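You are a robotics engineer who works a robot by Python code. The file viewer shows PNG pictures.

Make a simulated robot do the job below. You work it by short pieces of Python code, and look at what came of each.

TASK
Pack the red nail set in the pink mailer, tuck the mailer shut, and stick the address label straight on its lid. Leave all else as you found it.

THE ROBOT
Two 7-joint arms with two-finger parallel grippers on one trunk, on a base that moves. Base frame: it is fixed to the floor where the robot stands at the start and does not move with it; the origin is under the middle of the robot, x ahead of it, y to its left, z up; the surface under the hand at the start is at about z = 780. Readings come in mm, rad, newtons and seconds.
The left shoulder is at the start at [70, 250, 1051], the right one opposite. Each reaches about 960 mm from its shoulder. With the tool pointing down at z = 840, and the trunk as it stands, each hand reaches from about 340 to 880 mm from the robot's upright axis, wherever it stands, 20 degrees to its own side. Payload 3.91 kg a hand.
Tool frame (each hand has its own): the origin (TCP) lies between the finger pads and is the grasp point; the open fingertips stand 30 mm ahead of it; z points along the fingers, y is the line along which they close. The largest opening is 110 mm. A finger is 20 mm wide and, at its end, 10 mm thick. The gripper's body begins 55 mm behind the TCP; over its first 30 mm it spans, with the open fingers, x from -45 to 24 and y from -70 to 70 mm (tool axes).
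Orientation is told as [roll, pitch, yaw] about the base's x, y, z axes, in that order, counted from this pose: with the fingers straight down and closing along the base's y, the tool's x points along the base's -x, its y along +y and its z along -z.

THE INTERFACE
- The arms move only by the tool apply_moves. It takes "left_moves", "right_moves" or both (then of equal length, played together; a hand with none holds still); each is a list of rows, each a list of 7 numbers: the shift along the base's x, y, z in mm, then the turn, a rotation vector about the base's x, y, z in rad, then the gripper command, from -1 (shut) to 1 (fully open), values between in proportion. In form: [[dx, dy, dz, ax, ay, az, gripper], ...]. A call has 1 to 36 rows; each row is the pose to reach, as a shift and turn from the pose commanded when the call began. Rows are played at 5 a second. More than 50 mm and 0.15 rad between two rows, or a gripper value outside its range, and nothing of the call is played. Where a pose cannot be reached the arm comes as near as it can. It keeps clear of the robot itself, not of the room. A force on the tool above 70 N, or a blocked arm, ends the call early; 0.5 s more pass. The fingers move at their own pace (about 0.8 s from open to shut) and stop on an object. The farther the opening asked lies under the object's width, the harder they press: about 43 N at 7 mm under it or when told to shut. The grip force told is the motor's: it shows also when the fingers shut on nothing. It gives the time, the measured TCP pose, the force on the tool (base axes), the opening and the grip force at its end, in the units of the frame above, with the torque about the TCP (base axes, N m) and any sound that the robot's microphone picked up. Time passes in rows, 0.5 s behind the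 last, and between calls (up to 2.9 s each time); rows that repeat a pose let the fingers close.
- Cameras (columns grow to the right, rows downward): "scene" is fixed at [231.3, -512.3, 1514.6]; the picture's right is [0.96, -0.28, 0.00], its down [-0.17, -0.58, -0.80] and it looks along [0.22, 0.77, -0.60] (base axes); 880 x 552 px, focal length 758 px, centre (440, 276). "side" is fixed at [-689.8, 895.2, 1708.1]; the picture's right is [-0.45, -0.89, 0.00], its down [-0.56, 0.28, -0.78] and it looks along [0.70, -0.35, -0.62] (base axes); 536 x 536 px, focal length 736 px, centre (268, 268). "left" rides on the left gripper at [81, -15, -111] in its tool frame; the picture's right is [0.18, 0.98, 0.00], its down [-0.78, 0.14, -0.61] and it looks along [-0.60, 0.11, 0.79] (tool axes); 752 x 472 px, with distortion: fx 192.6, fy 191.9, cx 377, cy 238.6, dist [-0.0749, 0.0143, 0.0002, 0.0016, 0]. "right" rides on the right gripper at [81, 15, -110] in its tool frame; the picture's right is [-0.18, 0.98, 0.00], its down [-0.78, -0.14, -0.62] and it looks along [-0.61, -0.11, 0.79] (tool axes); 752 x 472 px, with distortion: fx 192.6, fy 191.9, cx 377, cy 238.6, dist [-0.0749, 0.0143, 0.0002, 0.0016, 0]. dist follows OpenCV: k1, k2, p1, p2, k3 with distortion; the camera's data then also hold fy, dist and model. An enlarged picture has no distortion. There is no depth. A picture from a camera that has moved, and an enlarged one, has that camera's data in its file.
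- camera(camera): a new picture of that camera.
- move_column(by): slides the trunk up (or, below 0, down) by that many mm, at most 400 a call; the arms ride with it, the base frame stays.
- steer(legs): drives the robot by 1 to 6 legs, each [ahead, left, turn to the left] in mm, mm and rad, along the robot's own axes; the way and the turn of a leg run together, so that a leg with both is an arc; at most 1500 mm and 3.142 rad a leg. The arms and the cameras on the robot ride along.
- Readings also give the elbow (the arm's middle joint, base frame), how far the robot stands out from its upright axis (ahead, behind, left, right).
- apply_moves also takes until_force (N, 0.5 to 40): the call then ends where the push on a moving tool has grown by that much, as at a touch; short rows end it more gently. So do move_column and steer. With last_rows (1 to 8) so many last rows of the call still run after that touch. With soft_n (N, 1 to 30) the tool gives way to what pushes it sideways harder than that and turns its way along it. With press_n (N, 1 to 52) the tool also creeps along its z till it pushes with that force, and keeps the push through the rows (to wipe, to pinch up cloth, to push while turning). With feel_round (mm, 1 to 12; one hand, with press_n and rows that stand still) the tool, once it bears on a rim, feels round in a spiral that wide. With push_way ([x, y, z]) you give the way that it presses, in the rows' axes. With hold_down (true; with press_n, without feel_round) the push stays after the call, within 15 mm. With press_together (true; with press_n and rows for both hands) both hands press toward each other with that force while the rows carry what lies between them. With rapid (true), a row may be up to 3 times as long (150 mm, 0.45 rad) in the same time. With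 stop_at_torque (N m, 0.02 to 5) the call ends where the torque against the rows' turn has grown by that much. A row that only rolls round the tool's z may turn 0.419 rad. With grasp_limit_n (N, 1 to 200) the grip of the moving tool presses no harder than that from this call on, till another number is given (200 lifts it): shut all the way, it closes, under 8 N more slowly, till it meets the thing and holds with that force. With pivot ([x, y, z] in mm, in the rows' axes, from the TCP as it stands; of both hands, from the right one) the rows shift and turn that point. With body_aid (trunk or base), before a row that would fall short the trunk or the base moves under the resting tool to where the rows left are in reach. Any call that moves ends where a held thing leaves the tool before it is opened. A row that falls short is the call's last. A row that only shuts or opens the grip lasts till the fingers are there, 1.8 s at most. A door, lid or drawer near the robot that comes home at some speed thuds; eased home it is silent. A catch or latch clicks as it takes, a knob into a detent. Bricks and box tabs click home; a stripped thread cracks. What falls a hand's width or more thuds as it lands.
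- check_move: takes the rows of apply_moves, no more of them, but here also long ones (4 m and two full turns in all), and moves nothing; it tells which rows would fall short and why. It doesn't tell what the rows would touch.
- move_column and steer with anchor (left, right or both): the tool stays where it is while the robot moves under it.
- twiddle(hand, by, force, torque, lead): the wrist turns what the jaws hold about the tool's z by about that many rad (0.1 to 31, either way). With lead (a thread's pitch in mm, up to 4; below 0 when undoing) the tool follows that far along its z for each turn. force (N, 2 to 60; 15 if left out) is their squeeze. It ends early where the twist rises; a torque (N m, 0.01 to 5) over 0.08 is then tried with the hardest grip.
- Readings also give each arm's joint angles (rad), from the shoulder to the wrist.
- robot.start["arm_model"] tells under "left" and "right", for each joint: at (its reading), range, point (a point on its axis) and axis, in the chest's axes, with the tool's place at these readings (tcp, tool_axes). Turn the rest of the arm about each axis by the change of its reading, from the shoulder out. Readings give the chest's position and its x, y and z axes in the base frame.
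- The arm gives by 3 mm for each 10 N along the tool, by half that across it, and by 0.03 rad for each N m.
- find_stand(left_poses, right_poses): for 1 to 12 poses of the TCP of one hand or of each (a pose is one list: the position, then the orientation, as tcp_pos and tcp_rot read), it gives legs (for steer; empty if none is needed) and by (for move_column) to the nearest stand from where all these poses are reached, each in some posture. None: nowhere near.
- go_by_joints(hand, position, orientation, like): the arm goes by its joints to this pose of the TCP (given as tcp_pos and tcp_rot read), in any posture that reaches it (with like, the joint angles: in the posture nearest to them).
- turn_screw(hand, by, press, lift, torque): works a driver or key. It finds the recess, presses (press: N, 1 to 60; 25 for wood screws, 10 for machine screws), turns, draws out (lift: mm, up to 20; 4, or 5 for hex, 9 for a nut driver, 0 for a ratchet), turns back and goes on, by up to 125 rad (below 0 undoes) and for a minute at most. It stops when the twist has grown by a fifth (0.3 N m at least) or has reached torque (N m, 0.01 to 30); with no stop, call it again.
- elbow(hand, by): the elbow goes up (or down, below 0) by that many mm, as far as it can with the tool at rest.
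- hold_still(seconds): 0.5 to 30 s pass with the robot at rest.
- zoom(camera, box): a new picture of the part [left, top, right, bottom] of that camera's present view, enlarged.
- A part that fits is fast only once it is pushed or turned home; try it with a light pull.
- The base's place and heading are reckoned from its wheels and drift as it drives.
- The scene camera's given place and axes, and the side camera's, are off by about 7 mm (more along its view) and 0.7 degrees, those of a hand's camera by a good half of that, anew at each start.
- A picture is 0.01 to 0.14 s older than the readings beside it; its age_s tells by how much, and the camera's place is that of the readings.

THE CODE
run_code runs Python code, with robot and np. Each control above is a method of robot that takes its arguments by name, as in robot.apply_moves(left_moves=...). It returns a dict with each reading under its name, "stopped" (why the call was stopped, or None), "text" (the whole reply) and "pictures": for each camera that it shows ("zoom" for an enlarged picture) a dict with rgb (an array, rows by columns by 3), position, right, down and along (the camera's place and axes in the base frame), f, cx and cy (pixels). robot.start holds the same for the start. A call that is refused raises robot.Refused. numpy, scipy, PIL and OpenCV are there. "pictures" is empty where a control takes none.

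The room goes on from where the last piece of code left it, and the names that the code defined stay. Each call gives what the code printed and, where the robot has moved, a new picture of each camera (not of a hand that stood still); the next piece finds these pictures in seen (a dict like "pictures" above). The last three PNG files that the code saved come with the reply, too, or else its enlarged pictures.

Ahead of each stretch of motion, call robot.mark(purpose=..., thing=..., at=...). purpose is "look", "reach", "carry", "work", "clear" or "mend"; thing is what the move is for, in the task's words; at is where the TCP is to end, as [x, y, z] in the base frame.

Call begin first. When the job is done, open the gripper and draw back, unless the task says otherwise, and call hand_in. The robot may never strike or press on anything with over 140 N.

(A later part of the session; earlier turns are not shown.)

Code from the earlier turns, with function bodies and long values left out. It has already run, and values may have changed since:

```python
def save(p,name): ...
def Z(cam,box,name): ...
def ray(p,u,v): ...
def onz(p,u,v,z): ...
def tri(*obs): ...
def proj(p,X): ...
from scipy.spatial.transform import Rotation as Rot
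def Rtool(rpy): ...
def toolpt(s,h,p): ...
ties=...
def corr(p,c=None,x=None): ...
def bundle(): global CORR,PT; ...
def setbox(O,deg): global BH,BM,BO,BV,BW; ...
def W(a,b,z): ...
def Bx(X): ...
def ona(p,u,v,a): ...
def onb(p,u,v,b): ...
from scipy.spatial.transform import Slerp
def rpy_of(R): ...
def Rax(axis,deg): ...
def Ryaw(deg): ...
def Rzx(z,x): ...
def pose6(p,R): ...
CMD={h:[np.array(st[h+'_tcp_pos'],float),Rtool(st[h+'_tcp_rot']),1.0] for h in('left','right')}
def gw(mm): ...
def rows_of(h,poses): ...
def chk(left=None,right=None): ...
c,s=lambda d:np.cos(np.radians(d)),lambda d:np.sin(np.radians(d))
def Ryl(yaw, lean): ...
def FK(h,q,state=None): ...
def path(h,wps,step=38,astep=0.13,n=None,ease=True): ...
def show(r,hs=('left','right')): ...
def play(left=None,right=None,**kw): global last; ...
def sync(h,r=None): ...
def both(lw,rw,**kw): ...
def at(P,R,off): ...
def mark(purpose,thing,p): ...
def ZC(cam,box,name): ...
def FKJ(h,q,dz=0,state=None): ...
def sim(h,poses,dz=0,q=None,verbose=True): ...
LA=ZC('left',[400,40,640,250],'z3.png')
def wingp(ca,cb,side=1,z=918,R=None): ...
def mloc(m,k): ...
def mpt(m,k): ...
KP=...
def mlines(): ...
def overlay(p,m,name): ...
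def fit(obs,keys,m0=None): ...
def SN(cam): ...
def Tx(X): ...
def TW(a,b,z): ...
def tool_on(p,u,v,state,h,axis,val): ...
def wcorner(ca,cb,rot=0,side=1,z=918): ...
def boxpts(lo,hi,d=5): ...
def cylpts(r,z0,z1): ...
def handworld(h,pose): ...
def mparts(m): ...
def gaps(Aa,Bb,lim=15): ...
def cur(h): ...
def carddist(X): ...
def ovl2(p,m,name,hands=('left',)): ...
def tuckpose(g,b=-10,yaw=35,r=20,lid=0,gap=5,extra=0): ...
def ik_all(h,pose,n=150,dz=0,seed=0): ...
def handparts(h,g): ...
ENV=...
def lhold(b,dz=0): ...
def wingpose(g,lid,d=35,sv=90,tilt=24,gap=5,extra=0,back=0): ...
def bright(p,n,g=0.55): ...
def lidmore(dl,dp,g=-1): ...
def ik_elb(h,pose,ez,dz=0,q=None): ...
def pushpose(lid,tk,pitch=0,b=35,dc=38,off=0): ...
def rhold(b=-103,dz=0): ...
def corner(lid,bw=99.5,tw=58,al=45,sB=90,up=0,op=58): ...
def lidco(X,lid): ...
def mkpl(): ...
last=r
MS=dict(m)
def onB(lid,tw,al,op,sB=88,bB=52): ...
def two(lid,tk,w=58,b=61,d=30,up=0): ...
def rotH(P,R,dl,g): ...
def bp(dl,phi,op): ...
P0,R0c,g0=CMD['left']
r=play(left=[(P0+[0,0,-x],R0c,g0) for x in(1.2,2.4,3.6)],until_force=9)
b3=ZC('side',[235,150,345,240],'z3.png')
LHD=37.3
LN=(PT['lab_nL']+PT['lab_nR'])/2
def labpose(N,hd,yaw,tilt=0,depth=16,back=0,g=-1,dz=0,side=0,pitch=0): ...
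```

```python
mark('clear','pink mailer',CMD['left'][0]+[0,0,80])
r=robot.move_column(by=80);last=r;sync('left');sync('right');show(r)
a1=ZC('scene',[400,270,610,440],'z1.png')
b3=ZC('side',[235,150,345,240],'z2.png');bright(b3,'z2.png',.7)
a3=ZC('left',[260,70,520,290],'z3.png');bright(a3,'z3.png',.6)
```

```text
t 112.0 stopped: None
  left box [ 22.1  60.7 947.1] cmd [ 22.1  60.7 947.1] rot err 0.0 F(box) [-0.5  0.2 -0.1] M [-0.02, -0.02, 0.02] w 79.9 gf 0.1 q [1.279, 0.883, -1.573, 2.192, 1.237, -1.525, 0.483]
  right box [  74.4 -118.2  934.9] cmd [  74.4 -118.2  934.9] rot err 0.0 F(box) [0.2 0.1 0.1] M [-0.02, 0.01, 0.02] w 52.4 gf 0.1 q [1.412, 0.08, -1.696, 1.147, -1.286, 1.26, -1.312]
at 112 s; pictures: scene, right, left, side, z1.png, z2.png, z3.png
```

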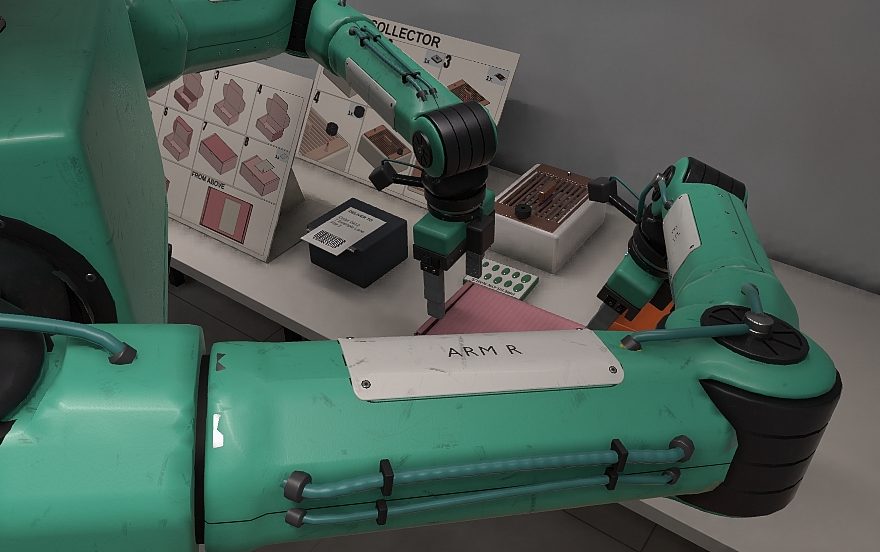

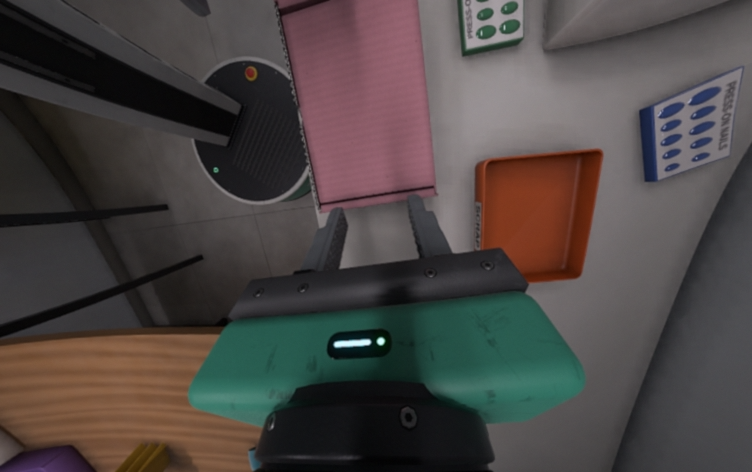

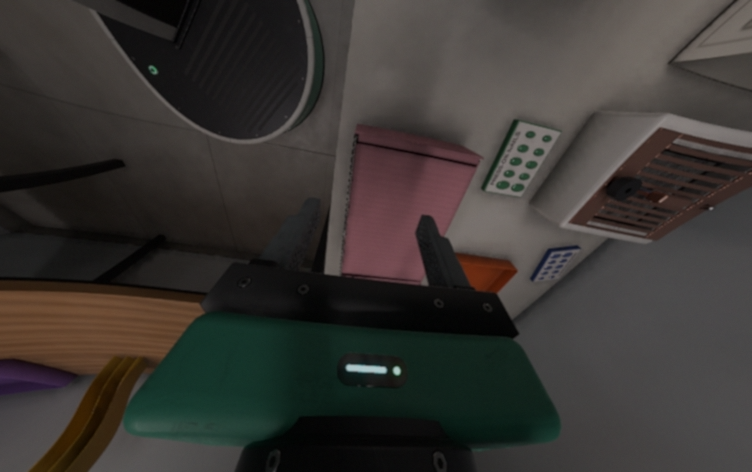

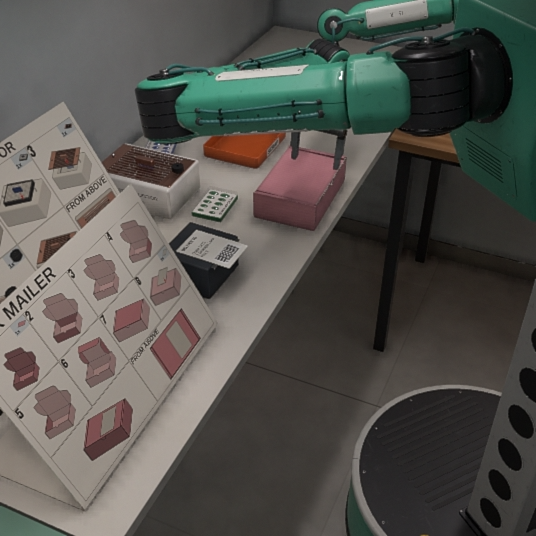

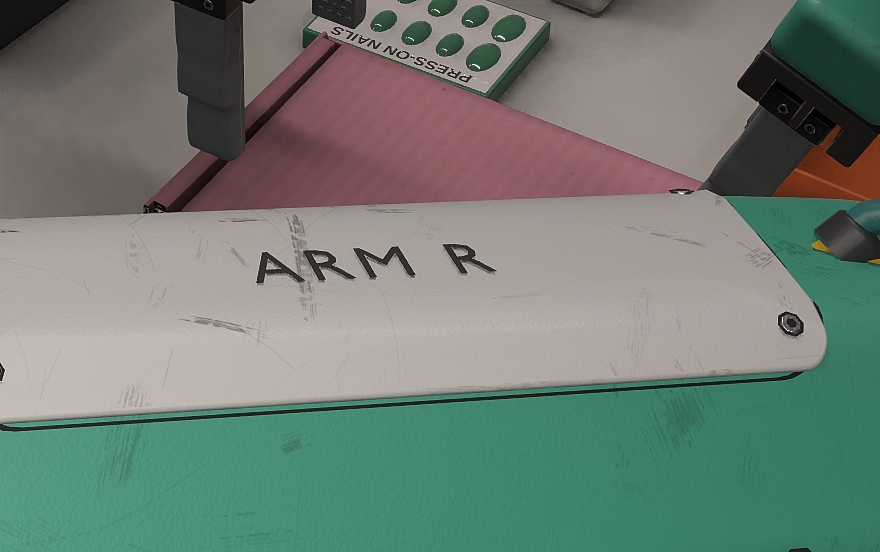

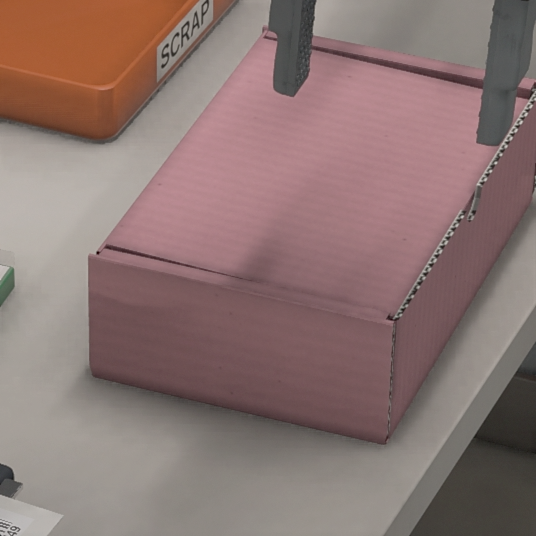

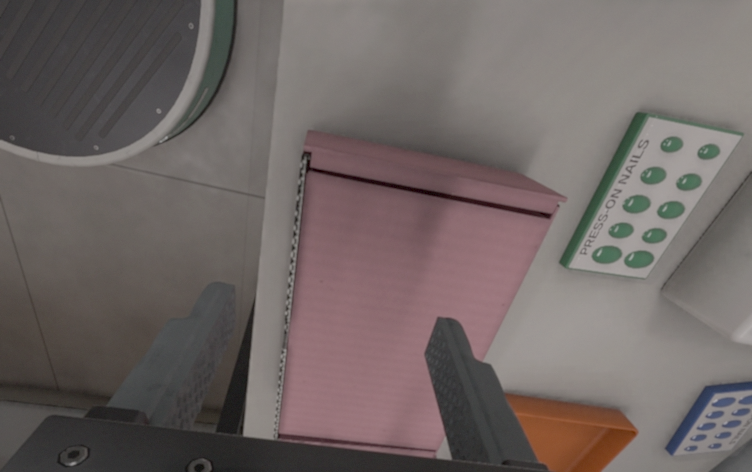

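```python
from PIL import Image
ps=robot.camera(camera='scene')['pictures']['scene']; Image.fromarray(ps['rgb']).save('a.png')
pd=robot.camera(camera='side')['pictures']['side']; Image.fromarray(pd['rgb']).save('b.png')
pl=robot.camera(camera='left')['pictures']['left']; Image.fromarray(pl['rgb']).save('c.png')
print(KP, MS)
print({k:(v.min(0),v.max(0)) for k,v in ENV.items()})
```

```text
{'FL': ('b', 0, 109, 843.7), 'FR': ('b', 0, -109, 843.7), 'BL': ('b', 139.7, 109, 843.7), 'BR': ('b', 139.7, -109, 843.7), 'FLb': ('b', 0, 108.5, 780), 'FRb': ('b', 0, -108.5, 780), 'BLb': ('b', 139.7, 108.5, 780), 'BRb': ('b', 139.7, -108.5, 780), 'lidL': ('l', 135, 96.6), 'lidR': ('l', 135, -96.6), 'wLt': ('wl', 108.5, 52.5), 'wLb': ('wl', 59, 52.5), 'wRt': ('wr', 108.5, 52.5), 'wRb': ('wr', 59, 52.5), 'wL0': ('wl', 128, 0), 'wR0': ('wr', 128, 0), 'tL': ('t', 73, 57), 'tR': ('t', -73, 57), 'nL': ('b', 1.3, 11.5, 843.5), 'nR': ('b', 1.3, -11.5, 843.5)} {'x': np.float64(474.8149943104689), 'y': np.float64(142.44716795487815), 'h': np.float64(41.87193356016154), 'lid': np.float64(31.62817164999379), 'wl': np.float64(102.93285779849072), 'wr': np.float64(86.93068609854498), 'tk': np.float64(48.76179168941236)}
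{'disp': (array([299. , 418.6, 780. ]), array([456.6, 578.9, 855. ])), 'label': (array([285.7, 415.2, 850. ]), array([425. , 548.7, 856. ]))}
at 112 s; pictures: a.png, b.png, c.png
```

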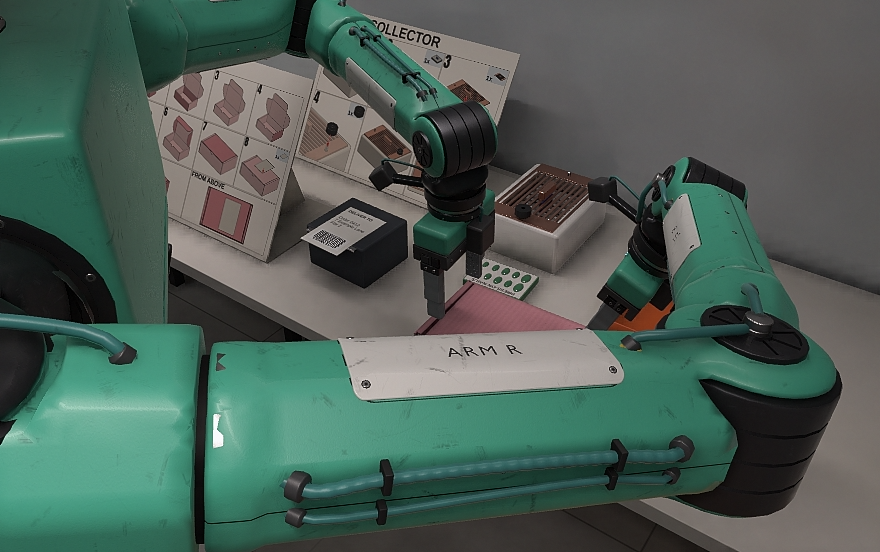

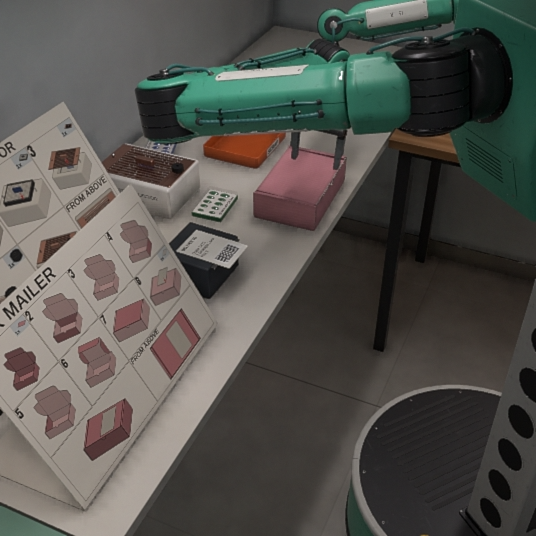

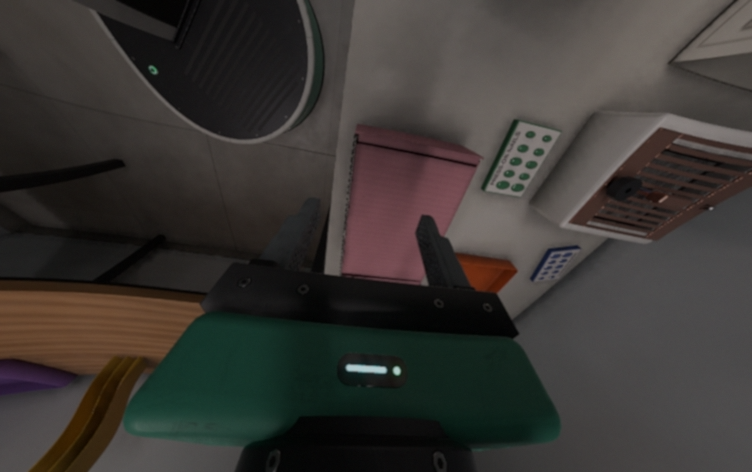

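```python
z1=ZC('scene',[285,185,425,295],'a.png')
z2=ZC('side',[160,205,260,305],'b.png')
z3=ZC('side',[240,135,355,240],'c.png')
print([z['rgb'].shape for z in (z1,z2,z3)])
```

```text
[(552, 880, 3), (536, 536, 3), (536, 536, 3)]
at 112 s; pictures: a.png, b.png, c.png
```

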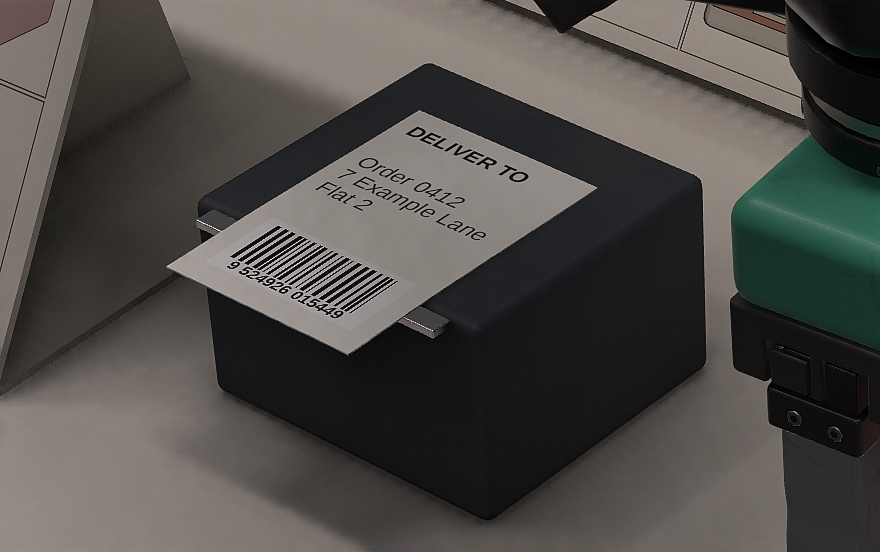

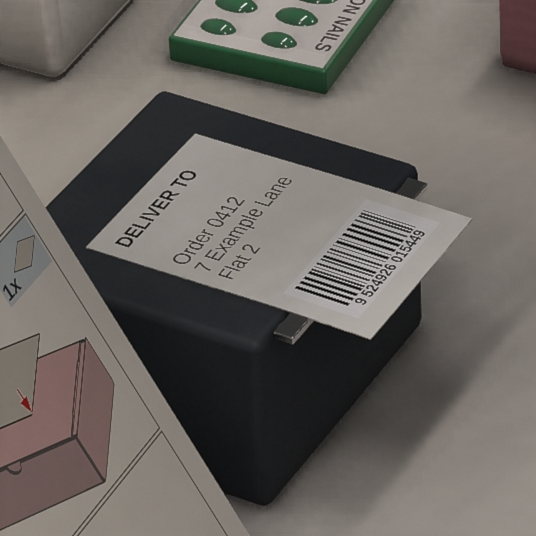

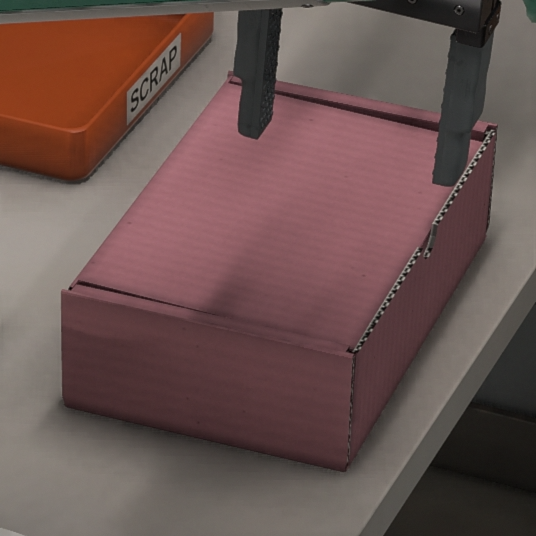

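```python
z4=ZC('scene',[175,130,305,255],'a.png')
z5=ZC('side',[135,255,215,385],'b.png')
z6=ZC('side',[70,385,150,470],'c.png')
for nm,o1,o2 in [('nL',(166,267),(372,339)),('nR',(349,354),(472,218)),('fL',(419,111),(86,247)),('fR',(597,188),(195,134))]:
    X,e=tri((z1,*o1),(z2,*o2));print(nm,X,Tx(X),e)
m=fit([(z3,353,352,'FL'),(z3,496,126,'FR'),(z3,61,290,'BL'),(z3,229,72,'BR'),(z3,346,471,'FLb'),(z3,63,405,'BLb'),(z3,489,234,'FRb')],['x','y','h'])
```

```text
nL [286.1 478.9 853. ] [ 42.2 363.2 853. ] [1.2, 1.2]
nR [332.5 418.4 853.2] [ 40.3 286.9 853.2] [0.9, 0.9]
fL [377.7 548.4 852.9] [157.1 359.7 852.9] [0.7, 0.7]
fR [423.5 487.8 853.1] [154.7 283.7 853.1] [0.6, 0.6]
{'x': 475.8, 'y': 146.4, 'h': 41.4, 'lid': 31.6, 'wl': 102.9, 'wr': 86.9, 'tk': 48.8} [1.5 0.4 1.3 0.8 0.7 1.3 1.9]
at 112 s; pictures: a.png, b.png, c.png
```

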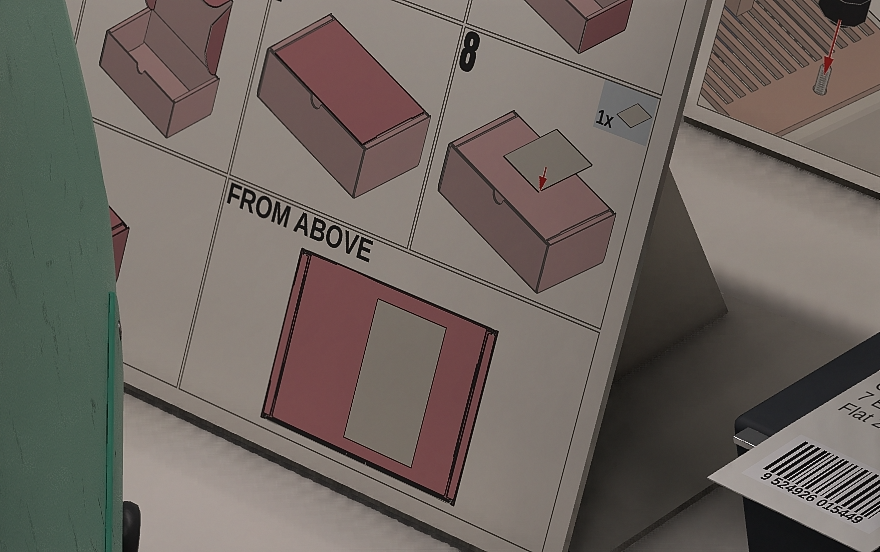

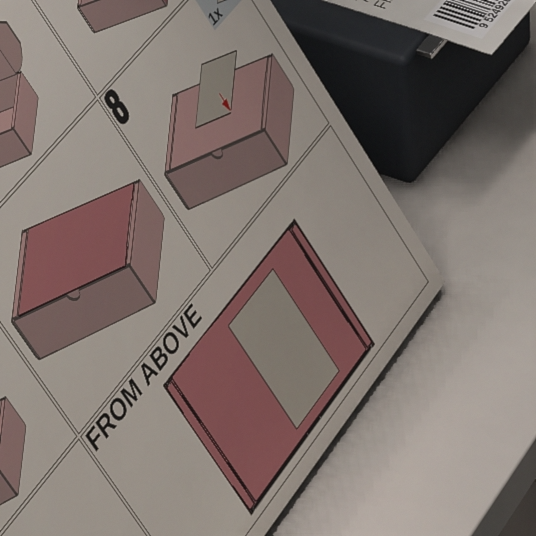

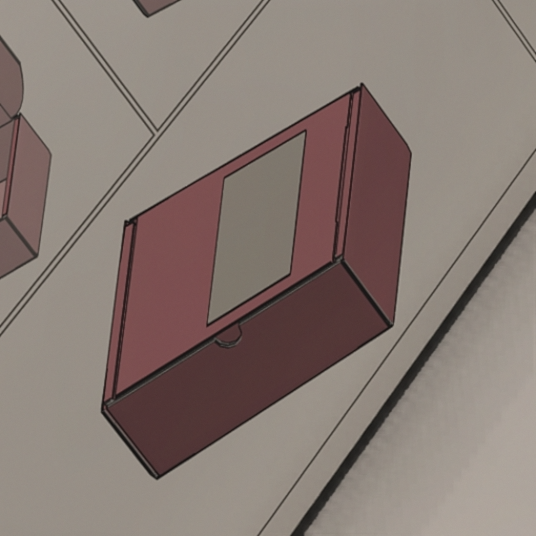

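```python
LN=np.array([309.6,447.8,854.3])
g0=gw(30)
pre=labpose(LN,LHD,-25,back=40,g=g0)
sl=Slerp([0,1],Rot.from_matrix([CMD['left'][1],pre[1]]))
Rs_=lambda t: sl(t).as_matrix()
print('rot',np.degrees(Rot.from_matrix(pre[1]@CMD['left'][1].T).magnitude()),'start',Tx(CMD['left'][0]),'pre',Tx(pre[0]))
wp=[(TW(25,130,920),Rs_(.15),gw(65)),(TW(33,178,885),Rs_(.4),gw(48)),(TW(20,225,864),Rs_(.65),gw(34)),(TW(-6,285,856),Rs_(.9),g0),pre]
Lp=path('left',wp)
chk(left=Lp)
MP=mparts(dict(MS,lid=90,tk=90,wl=90,wr=90))
for p in Lp:
    H=handworld('left',p);print(Tx(p[0]),gaps(H,{**ENV,**MP},25),'minz %.0f'%min(v[:,2].min() for v in H.values()),'card %.0f'%min(carddist(x) for k in('cam','wrist') for x in H[k][::15]))
q=sim('left',Lp)
print(carddist(FKJ('left',q,0)[2][3]))
```

```text
rot 90.91157007934908 start [ -3.3  44.6 947.1] pre [ -5.6 355.1 854.3]
every row is in reach
[  4.6  66.7 941.4] [] minz 907 card 323
[ 17.2 102.6 930.9] [] minz 893 card 284
[ 24.9 129.6 920.2] [] minz 879 card 254
[ 29.  147.6 908.7] [] minz 865 card 232
[ 32.  161.7 896.9] [] minz 852 card 214
[ 33.1 175.2 886.6] [] minz 841 card 196
[ 31.4 189.8 878.4] [] minz 834 card 180
[ 27.3 204.1 871.2] [] minz 828 card 165
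[ 22.  219.1 865.5] [] minz 825 card 151
[ 15.2 235.4 861.8] [] minz 824 card 139
[  4.8 252.3 858.9] [] minz 823 card 130
[ -4.  272.2 856.8] [(19.3, 'f+', 'label')] minz 813 card 120
[ -6.6 298.6 855.4] [(17.4, 'f+', 'label'), (24.2, 'f-', 'label')] minz 806 card 109
[ -6.7 336.  854.5] [(19.3, 'f+', 'label'), (22.3, 'f-', 'label')] minz 801 card 103
[ -5.6 355.1 854.3] [(19.6, 'f+', 'label'), (20.6, 'f-', 'label')] minz 799 card 99
  tcp [ 31.2  82.5 941.4] err 0 0.0 q [1.27, 0.94, -1.6, 2.23, 1.16, -1.5, 0.46] elbow [ 159.4  421.  1175.8] wrist [  11.9   84.2 1130.4]
  tcp [ 45.6 117.6 930.9] err 0 0.0 q [1.24, 1.05, -1.64, 2.3, 1.02, -1.47, 0.43] elbow [ 150.4  461.4 1180.3] wrist [  10.1  124.3 1117.5]
  tcp [ 54.7 144.1 920.2] err 0 0.0 q [1.21, 1.12, -1.68, 2.35, 0.87, -1.44, 0.42] elbow [ 140.6  491.1 1182.2] wrist [   3.5  156.1 1102.8]
  tcp [ 59.7 162.  908.7] err 0 0.0 q [1.17, 1.17, -1.73, 2.39, 0.66, -1.43, 0.44] elbow [ 132.4  509.3 1179. ] wrist [ -11.7  181.5 1083.7]
  tcp [ 63.4 175.9 896.9] err 0 0.0 q [1.11, 1.19, -1.78, 2.42, 0.44, -1.43, 0.47] elbow [ 125.1  522.2 1173.5] wrist [ -27.   203.4 1061.7]
  tcp [ 65.2 189.3 886.6] err 0 0.0 q [1.04, 1.21, -1.83, 2.43, 0.21, -1.44, 0.51] elbow [ 118.   533.2 1167.1] wrist [ -42.7  225.  1038.9]
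  tcp [ 64.3 203.9 878.4] err 0 0.0 q [0.97, 1.23, -1.88, 2.43, -0.02, -1.45, 0.55] elbow [ 110.4  543.8 1160.7] wrist [ -59.3  248.  1015.9]
  tcp [ 60.9 218.4 871.2] err 0 0.0 q [0.89, 1.24, -1.93, 2.42, -0.25, -1.49, 0.59] elbow [ 103.4  551.9 1153.1] wrist [-76.1 270.7 991.9]
  tcp [ 56.4 233.7 865.5] err 0 0.0 q [0.81, 1.24, -1.97, 2.4, -0.48, -1.53, 0.63] elbow [  96.5  559.2 1145.7] wrist [-91.8 294.2 967.8]
  tcp [ 50.5 250.4 861.8] err 0 0.0 q [0.73, 1.25, -2.01, 2.36, -0.68, -1.58, 0.66] elbow [  89.5  566.1 1138.6] wrist [-106.4  318.7  944.3]
  tcp [ 41.  267.7 858.9] err 0 0.0 q [0.65, 1.24, -2.03, 2.31, -0.88, -1.65, 0.69] elbow [  82.5  571.1 1129.6] wrist [-121.9  343.6  920.5]
  tcp [ 33.3 288.  856.8] err 0 0.0 q [0.57, 1.24, -2.05, 2.25, -1.06, -1.72, 0.72] elbow [  75.1  577.6 1123.1] wrist [-133.   370.9  896.7]
  tcp [ 32.  314.6 855.4] err 0 0.0 q [0.51, 1.26, -2.05, 2.19, -1.2, -1.77, 0.76] elbow [  67.9  588.  1125.5] wrist [-134.9  402.9  876.7]
  tcp [ 33.8 351.9 854.5] err 0 0.0 q [0.44, 1.3, -2.05, 2.12, -1.31, -1.81, 0.83] elbow [  59.9  602.4 1135.6] wrist [-132.2  444.1  861.1]
  tcp [ 35.9 370.9 854.3] err 0 0.0 q [0.4, 1.32, -2.04, 2.08, -1.36, -1.83, 0.87] elbow [  56.2  608.8 1140.8] wrist [-129.4  464.8  854.3]
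206.60338960094512
at 112 s; pictures: scene, side
```

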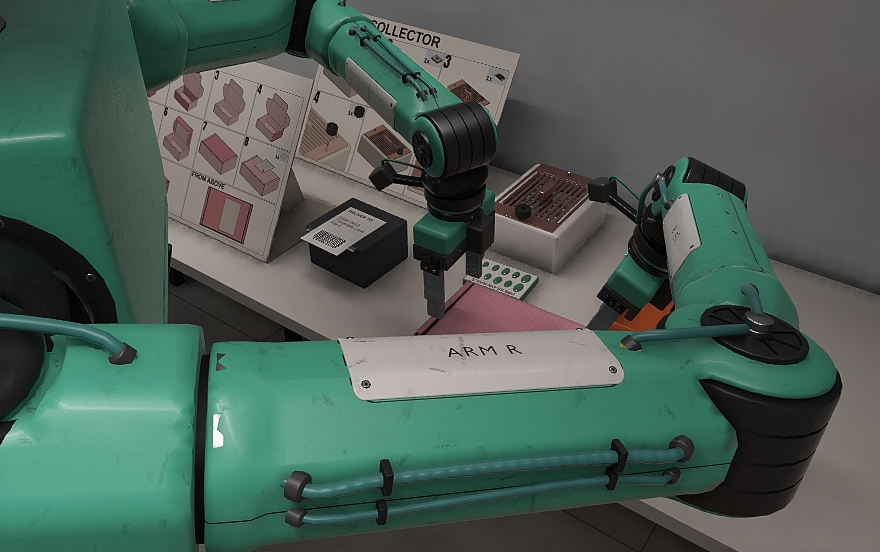

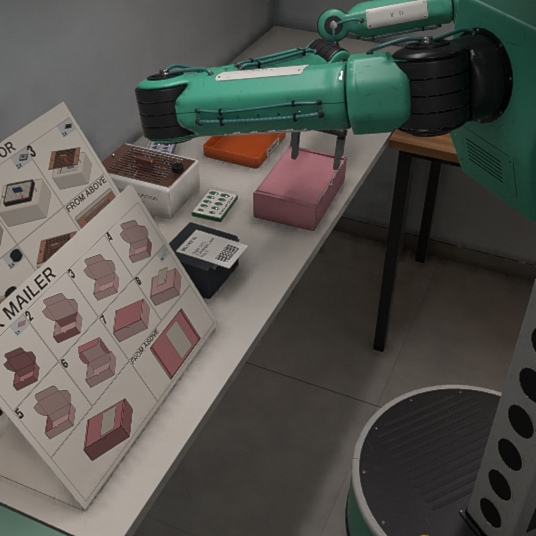

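```python
mark('reach','address label',pre[0])
print(carddist(last['left_elbow']) if 'left_elbow' in last else [k for k in last])
r=play(left=Lp[:7])
ek=[k for k in r if 'elbow' in k and 'left' in k][0]
print(Bx(r[ek]),carddist(np.array(r[ek])))
if not r['stopped'] and carddist(np.array(r[ek]))>115:
    r=play(left=Lp[7:])
    print(Bx(r[ek]),carddist(np.array(r[ek])))
    z1=ZC('scene',[230,185,400,305],'a.png')
    z2=ZC('side',[165,205,305,345],'b.png')
    z3=ZC('left',[250,90,500,330],'c.png')
```

```text
158.65390406239723
t 114.5 stopped: None
  left box [ 63.7 207.4 880.5] cmd [ 64.3 203.9 878.4] rot err 0.2 F(box) [ 0.4 -0.1 -0.9] M [-0.01, 0.01, 0.0] w 44.0 gf 0.2 q [0.979, 1.237, -1.895, 2.445, -0.026, -1.459, 0.555]
   left joints allow a turn about the tool's z of [3.84, -2.618]
[ 110.1  548.7 1163.9] 175.16408903642125
t 116.6 stopped: None
  left box [ 34.4 374.5 856.6] cmd [ 35.9 370.9 854.3] rot err 0.1 F(box) [ 0.1 -1.1 -0.3] M [0.01, 0.0, 0.01] w 29.7 gf 0.0 q [0.386, 1.326, -2.028, 2.086, -1.368, -1.833, 0.864]
   left joints allow a turn about the tool's z of [3.84, -2.094]
[  56.3  613.6 1142.1] 207.37699196164567
at 117 s; pictures: scene, left, side, a.png, b.png, c.png
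```

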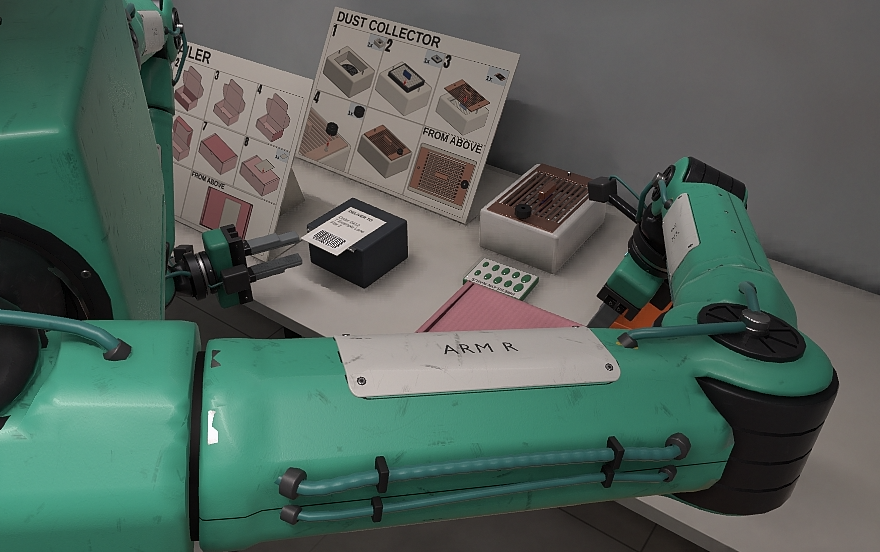

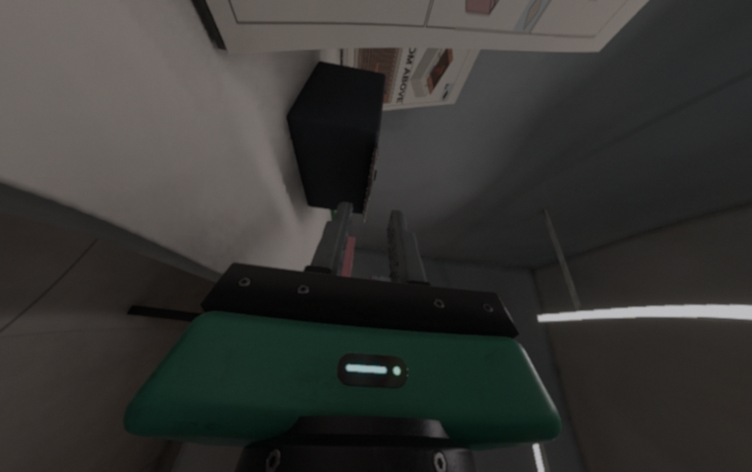

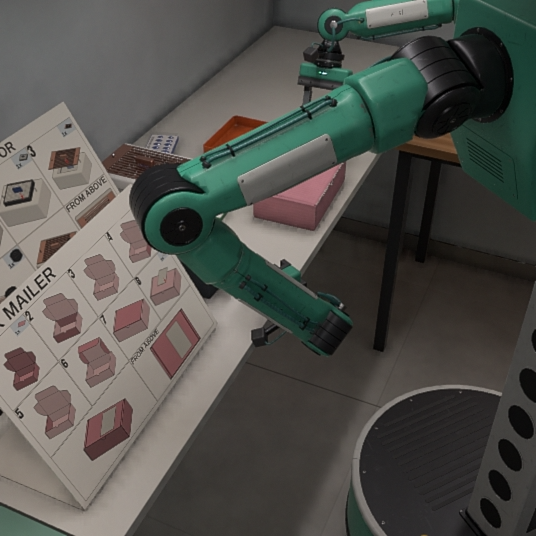

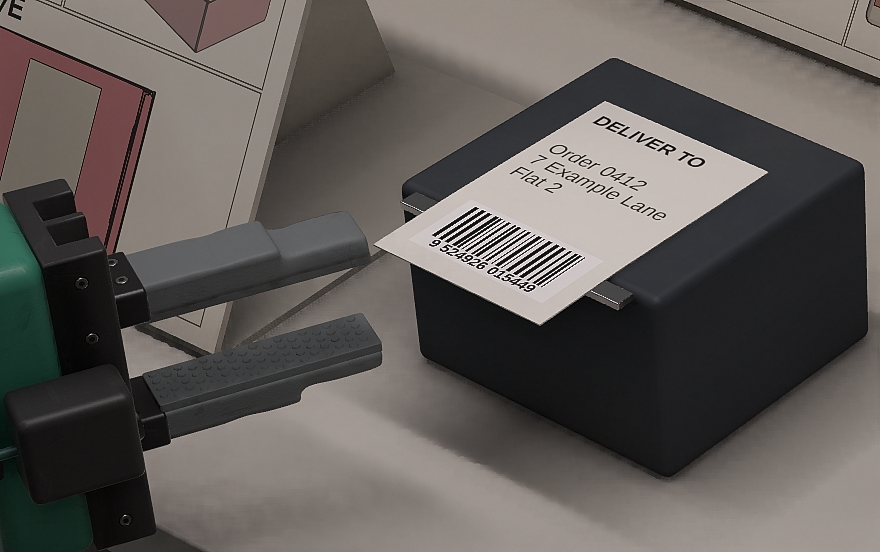

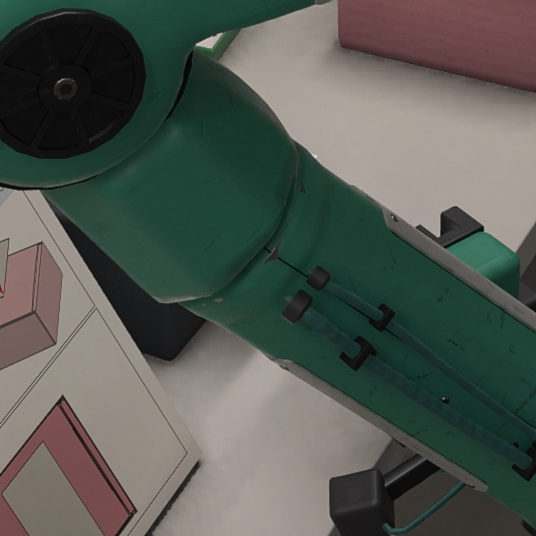

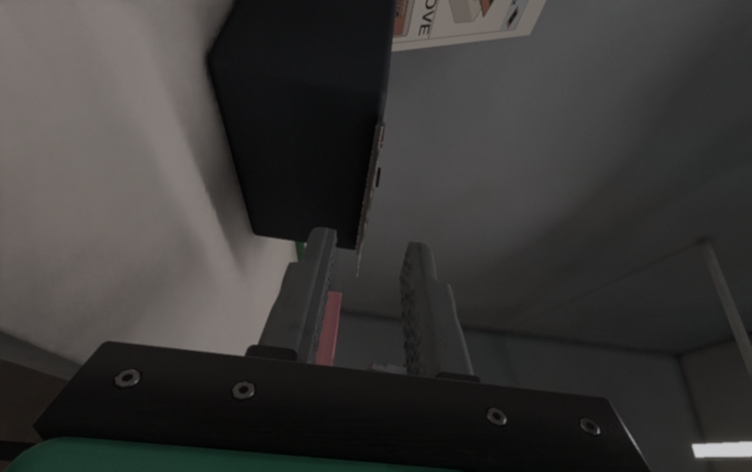

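```python
sync('left')
z4=ZC('left',[320,125,420,235],'b.png');bright(z4,'b.png',0.5)
P,R,_=CMD['left']
print(P,R.round(2).tolist())
for nm,pt in [('low tip x-',[-10,-15,30]),('low tip x+',[8,-15,30]),('up tip x-',[-10,15,30]),('up tip x+',[8,15,30])]:
    print(nm,P+R@pt,proj(z1,P+R@pt),proj(z4,P+R@pt))
for zz in(853,855):
    C=[onz(z1,*u,zz) for u in[(374,245),(540,325),(604,101),(768,173)]]
    print(zz,[Tx(x) for x in C],proj(z4,C))
print(z4['position'])
```

```text
[250.5 444.3 856.6] [[-0.21, -0.0, 0.98], [0.98, -0.0, 0.21], [0.0, 1.0, 0.0]]
low tip x- [282.  441.  841.7] [[377.3 341. ]] [[298.4 420.5]]
low tip x+ [278.1 458.5 841.7] [[358.6 312.9]] [[307.2 342.2]]
up tip x- [281.9 440.9 871.7] [[367.3 265.4]] [[442.6 441.9]]
up tip x+ [278.1 458.5 871.7] [[348.4 237.8]] [[461.4 366.6]]
853 [array([ 44. , 363.4, 853. ]), array([ 41.5, 287.5, 853. ]), array([158.3, 360.6, 853. ]), array([155.4, 283.9, 853. ])] [[383.5 228.7]
 [346.5 432.2]
 [422.  -98.8]
 [382.3 148.5]]
855 [array([ 41.9, 361.1, 855. ]), array([ 39.5, 285.5, 855. ]), array([155.9, 358.3, 855. ]), array([153.1, 281.9, 855. ])] [[391.3 246.8]
 [352.2 443.1]
 [427.5 -82.5]
 [386.7 159.1]]
[129.4 500.7 847.7]
at 117 s; pictures: b.png
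```

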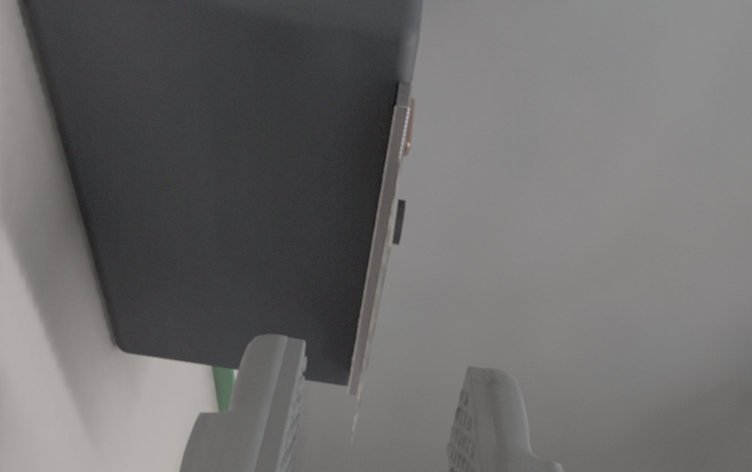

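```python
LN=TW(40.7,323.6,855.0);LHD=37.2
LC0=[TW(41.9,361.3,855),TW(39.5,285.7,855),TW(153.1,282.1,855),TW(155.9,358.5,855)]  # nL nR fR fL
gp=labpose(LN,LHD,-25,g=gw(16))
mark('reach','address label',gp[0])
Lp=path('left',[gp],n=4)+[(gp[0],gp[1],-1)]*2
r=play(left=Lp)
GR=(np.array(r['left_tcp_pos']),Rtool(r['left_tcp_rot']))
LT=[(x-GR[0])@GR[1] for x in LC0];print(LT)
z1=ZC('scene',[230,185,400,305],'a.png')
z4=ZC('left',[320,140,420,260],'b.png');bright(z4,'b.png',0.5)
```

```text
t 118.3 stopped: None
  left box [ 71.3 350.  855.1] cmd [ 70.4 350.6 855. ] rot err 0.3 F(box) [-1.  -0.4  2.8] M [0.22, -0.07, -0.12] w 0.2 gf 40.8 q [0.443, 1.335, -1.967, 2.068, -1.304, -1.733, 0.869]
   left_mean force [0.07, -0.52, 3.84]
   right_mean force [-0.3, 0.11, -0.08]
   left joints allow a turn about the tool's z of [3.84, -2.094]
[array([27.6, -0.2, -1.3]), array([-41.1,  -0.1,  30.2]), array([  6.2,  -0.4, 133.5]), array([ 75.9,  -0.5, 102. ])]
at 118 s; pictures: scene, left, side, a.png, b.png
```

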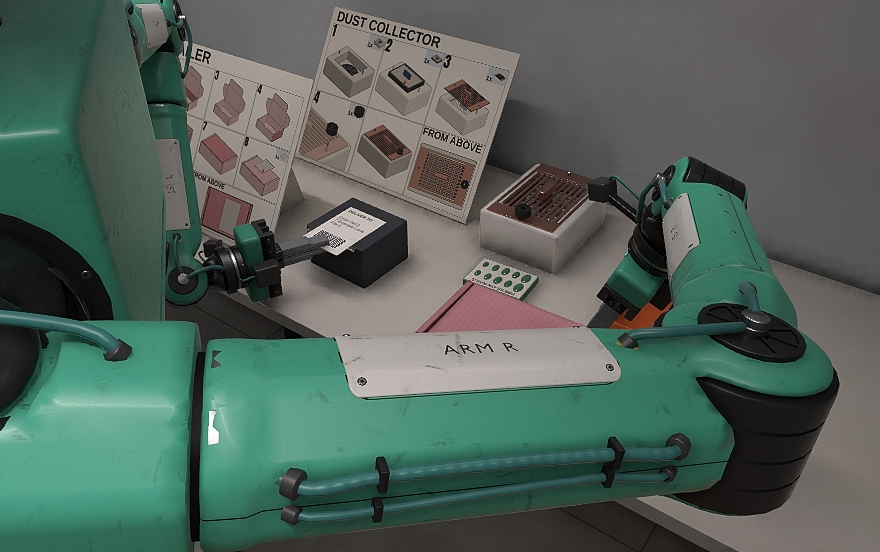

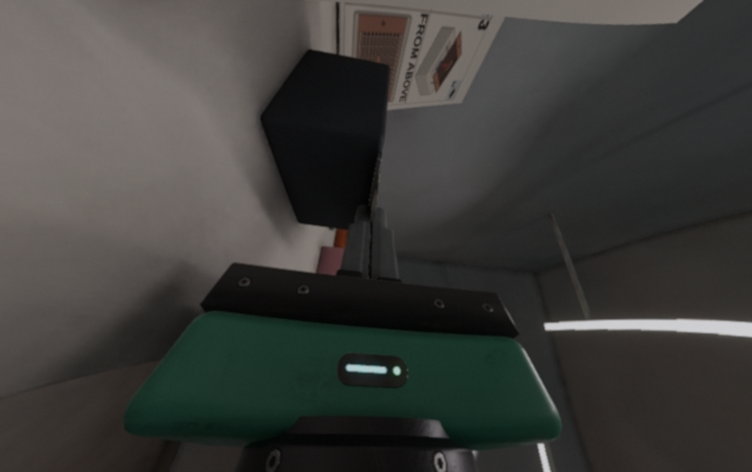

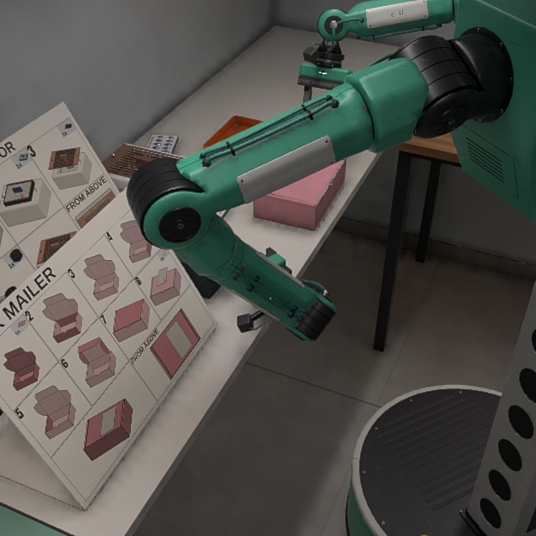

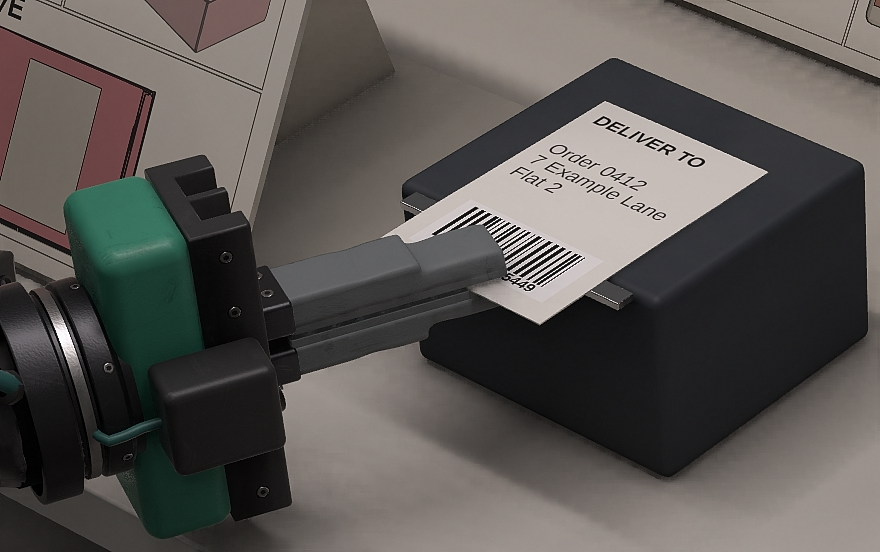

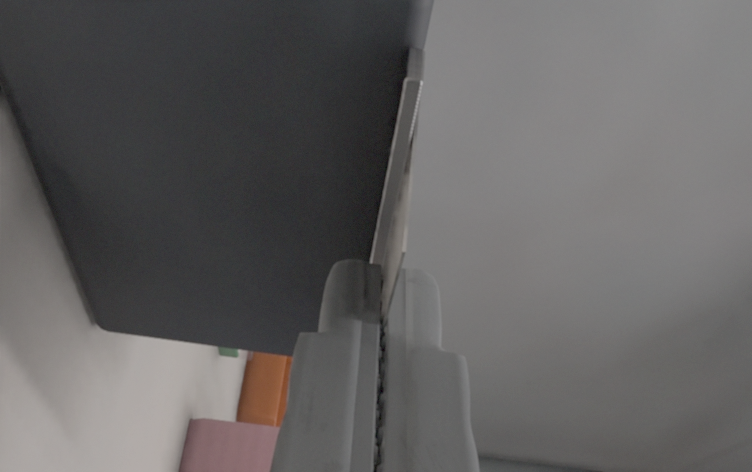

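```python
up=labpose(LN+np.array([-4*c(LHD),-4*s(LHD),18]),LHD,-25)
mark('carry','address label',up[0])
r=play(left=path('left',[up],n=4),until_force=14)
z1=ZC('scene',[230,175,400,295],'a.png')
z4=ZC('left',[320,140,420,260],'b.png');bright(z4,'b.png',0.5)
P,R=np.array(r['left_tcp_pos']),Rtool(r['left_tcp_rot'])
print(proj(z1,[P+R@x for x in LT]))
```

```text
t 119.6 stopped: None
  left box [ 66.7 347.6 871.6] cmd [ 66.4 351.  873. ] rot err 0.3 F(box) [ 0.2 -0.6  1. ] M [0.0, -0.02, 0.01] w 0.2 gf 40.4 q [0.443, 1.37, -1.963, 2.124, -1.314, -1.724, 0.848]
   left joints allow a turn about the tool's z of [3.84, -2.094]
[[365.1 258.4]
 [532.8 337.7]
 [764.1 187.4]
 [598.6 116.2]]
at 120 s; pictures: scene, left, side, a.png, b.png
```

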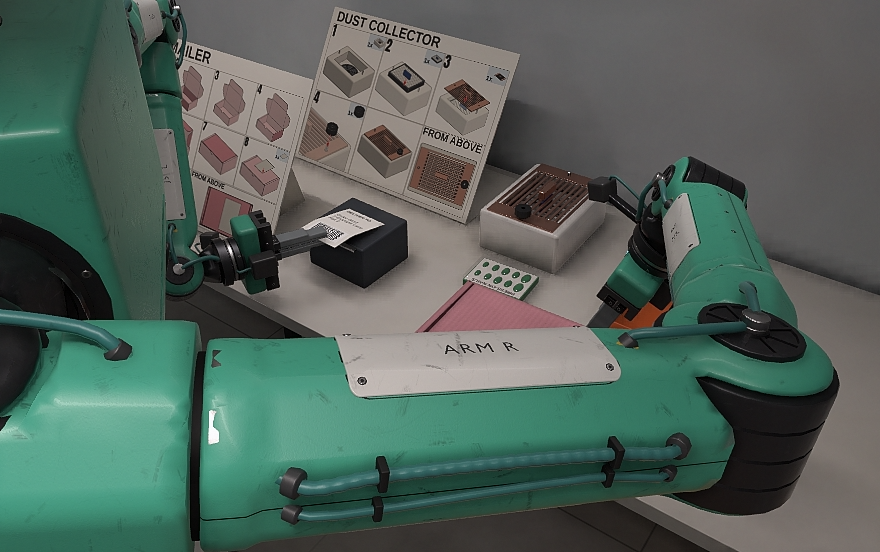

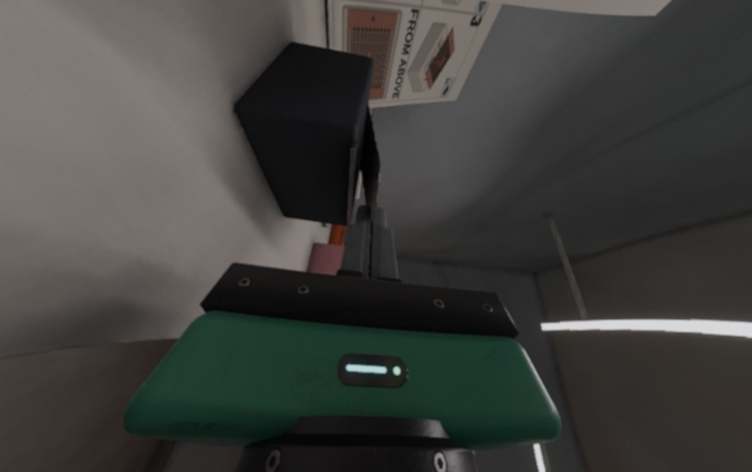

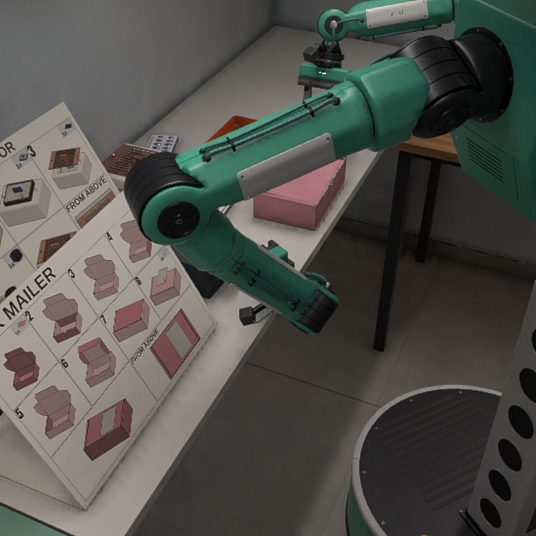

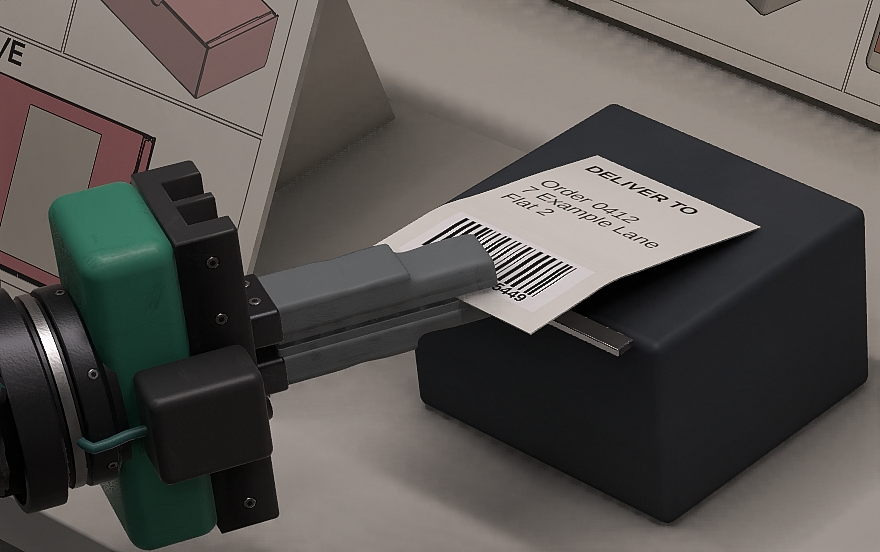

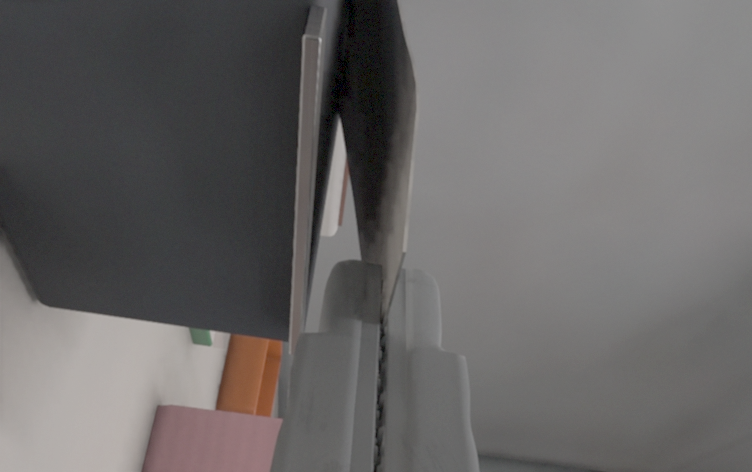

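```python
sync('left');sync('right')
z5=ZC('left',[325,90,425,215],'b.png');bright(z5,'b.png',0.4)
for nm,u in [('fL',(597,155)),('fR',(761,227))]:
    print(nm,Tx(onz(z1,*u,855)))
for nm,u in [('nR',(531,334)),('h1R',(611,282)),('h1L',(446,203))]:
    print(nm,Tx(onz(z1,*u,872)))
P,R,_=CMD['left'];print([Tx(P+R@x) for x in LT])
z6=ZC('right',[230,40,530,300],'c.png');bright(z6,'c.png',0.7)
z3=ZC('side',[240,135,355,240],'a.png')
```

```text
fL [150.4 356.8 855. ]
fR [147.7 280.7 855. ]
nR [ 35.9 284.5 872. ]
h1R [ 73.4 283.1 872. ]
h1L [ 77.4 359.3 872. ]
[array([ 37.5, 358.7, 871.4]), array([ 35. , 283.1, 871.6]), array([148.6, 279.4, 871.1]), array([151.5, 355.8, 870.8])]
at 120 s; pictures: b.png, c.png, a.png
```

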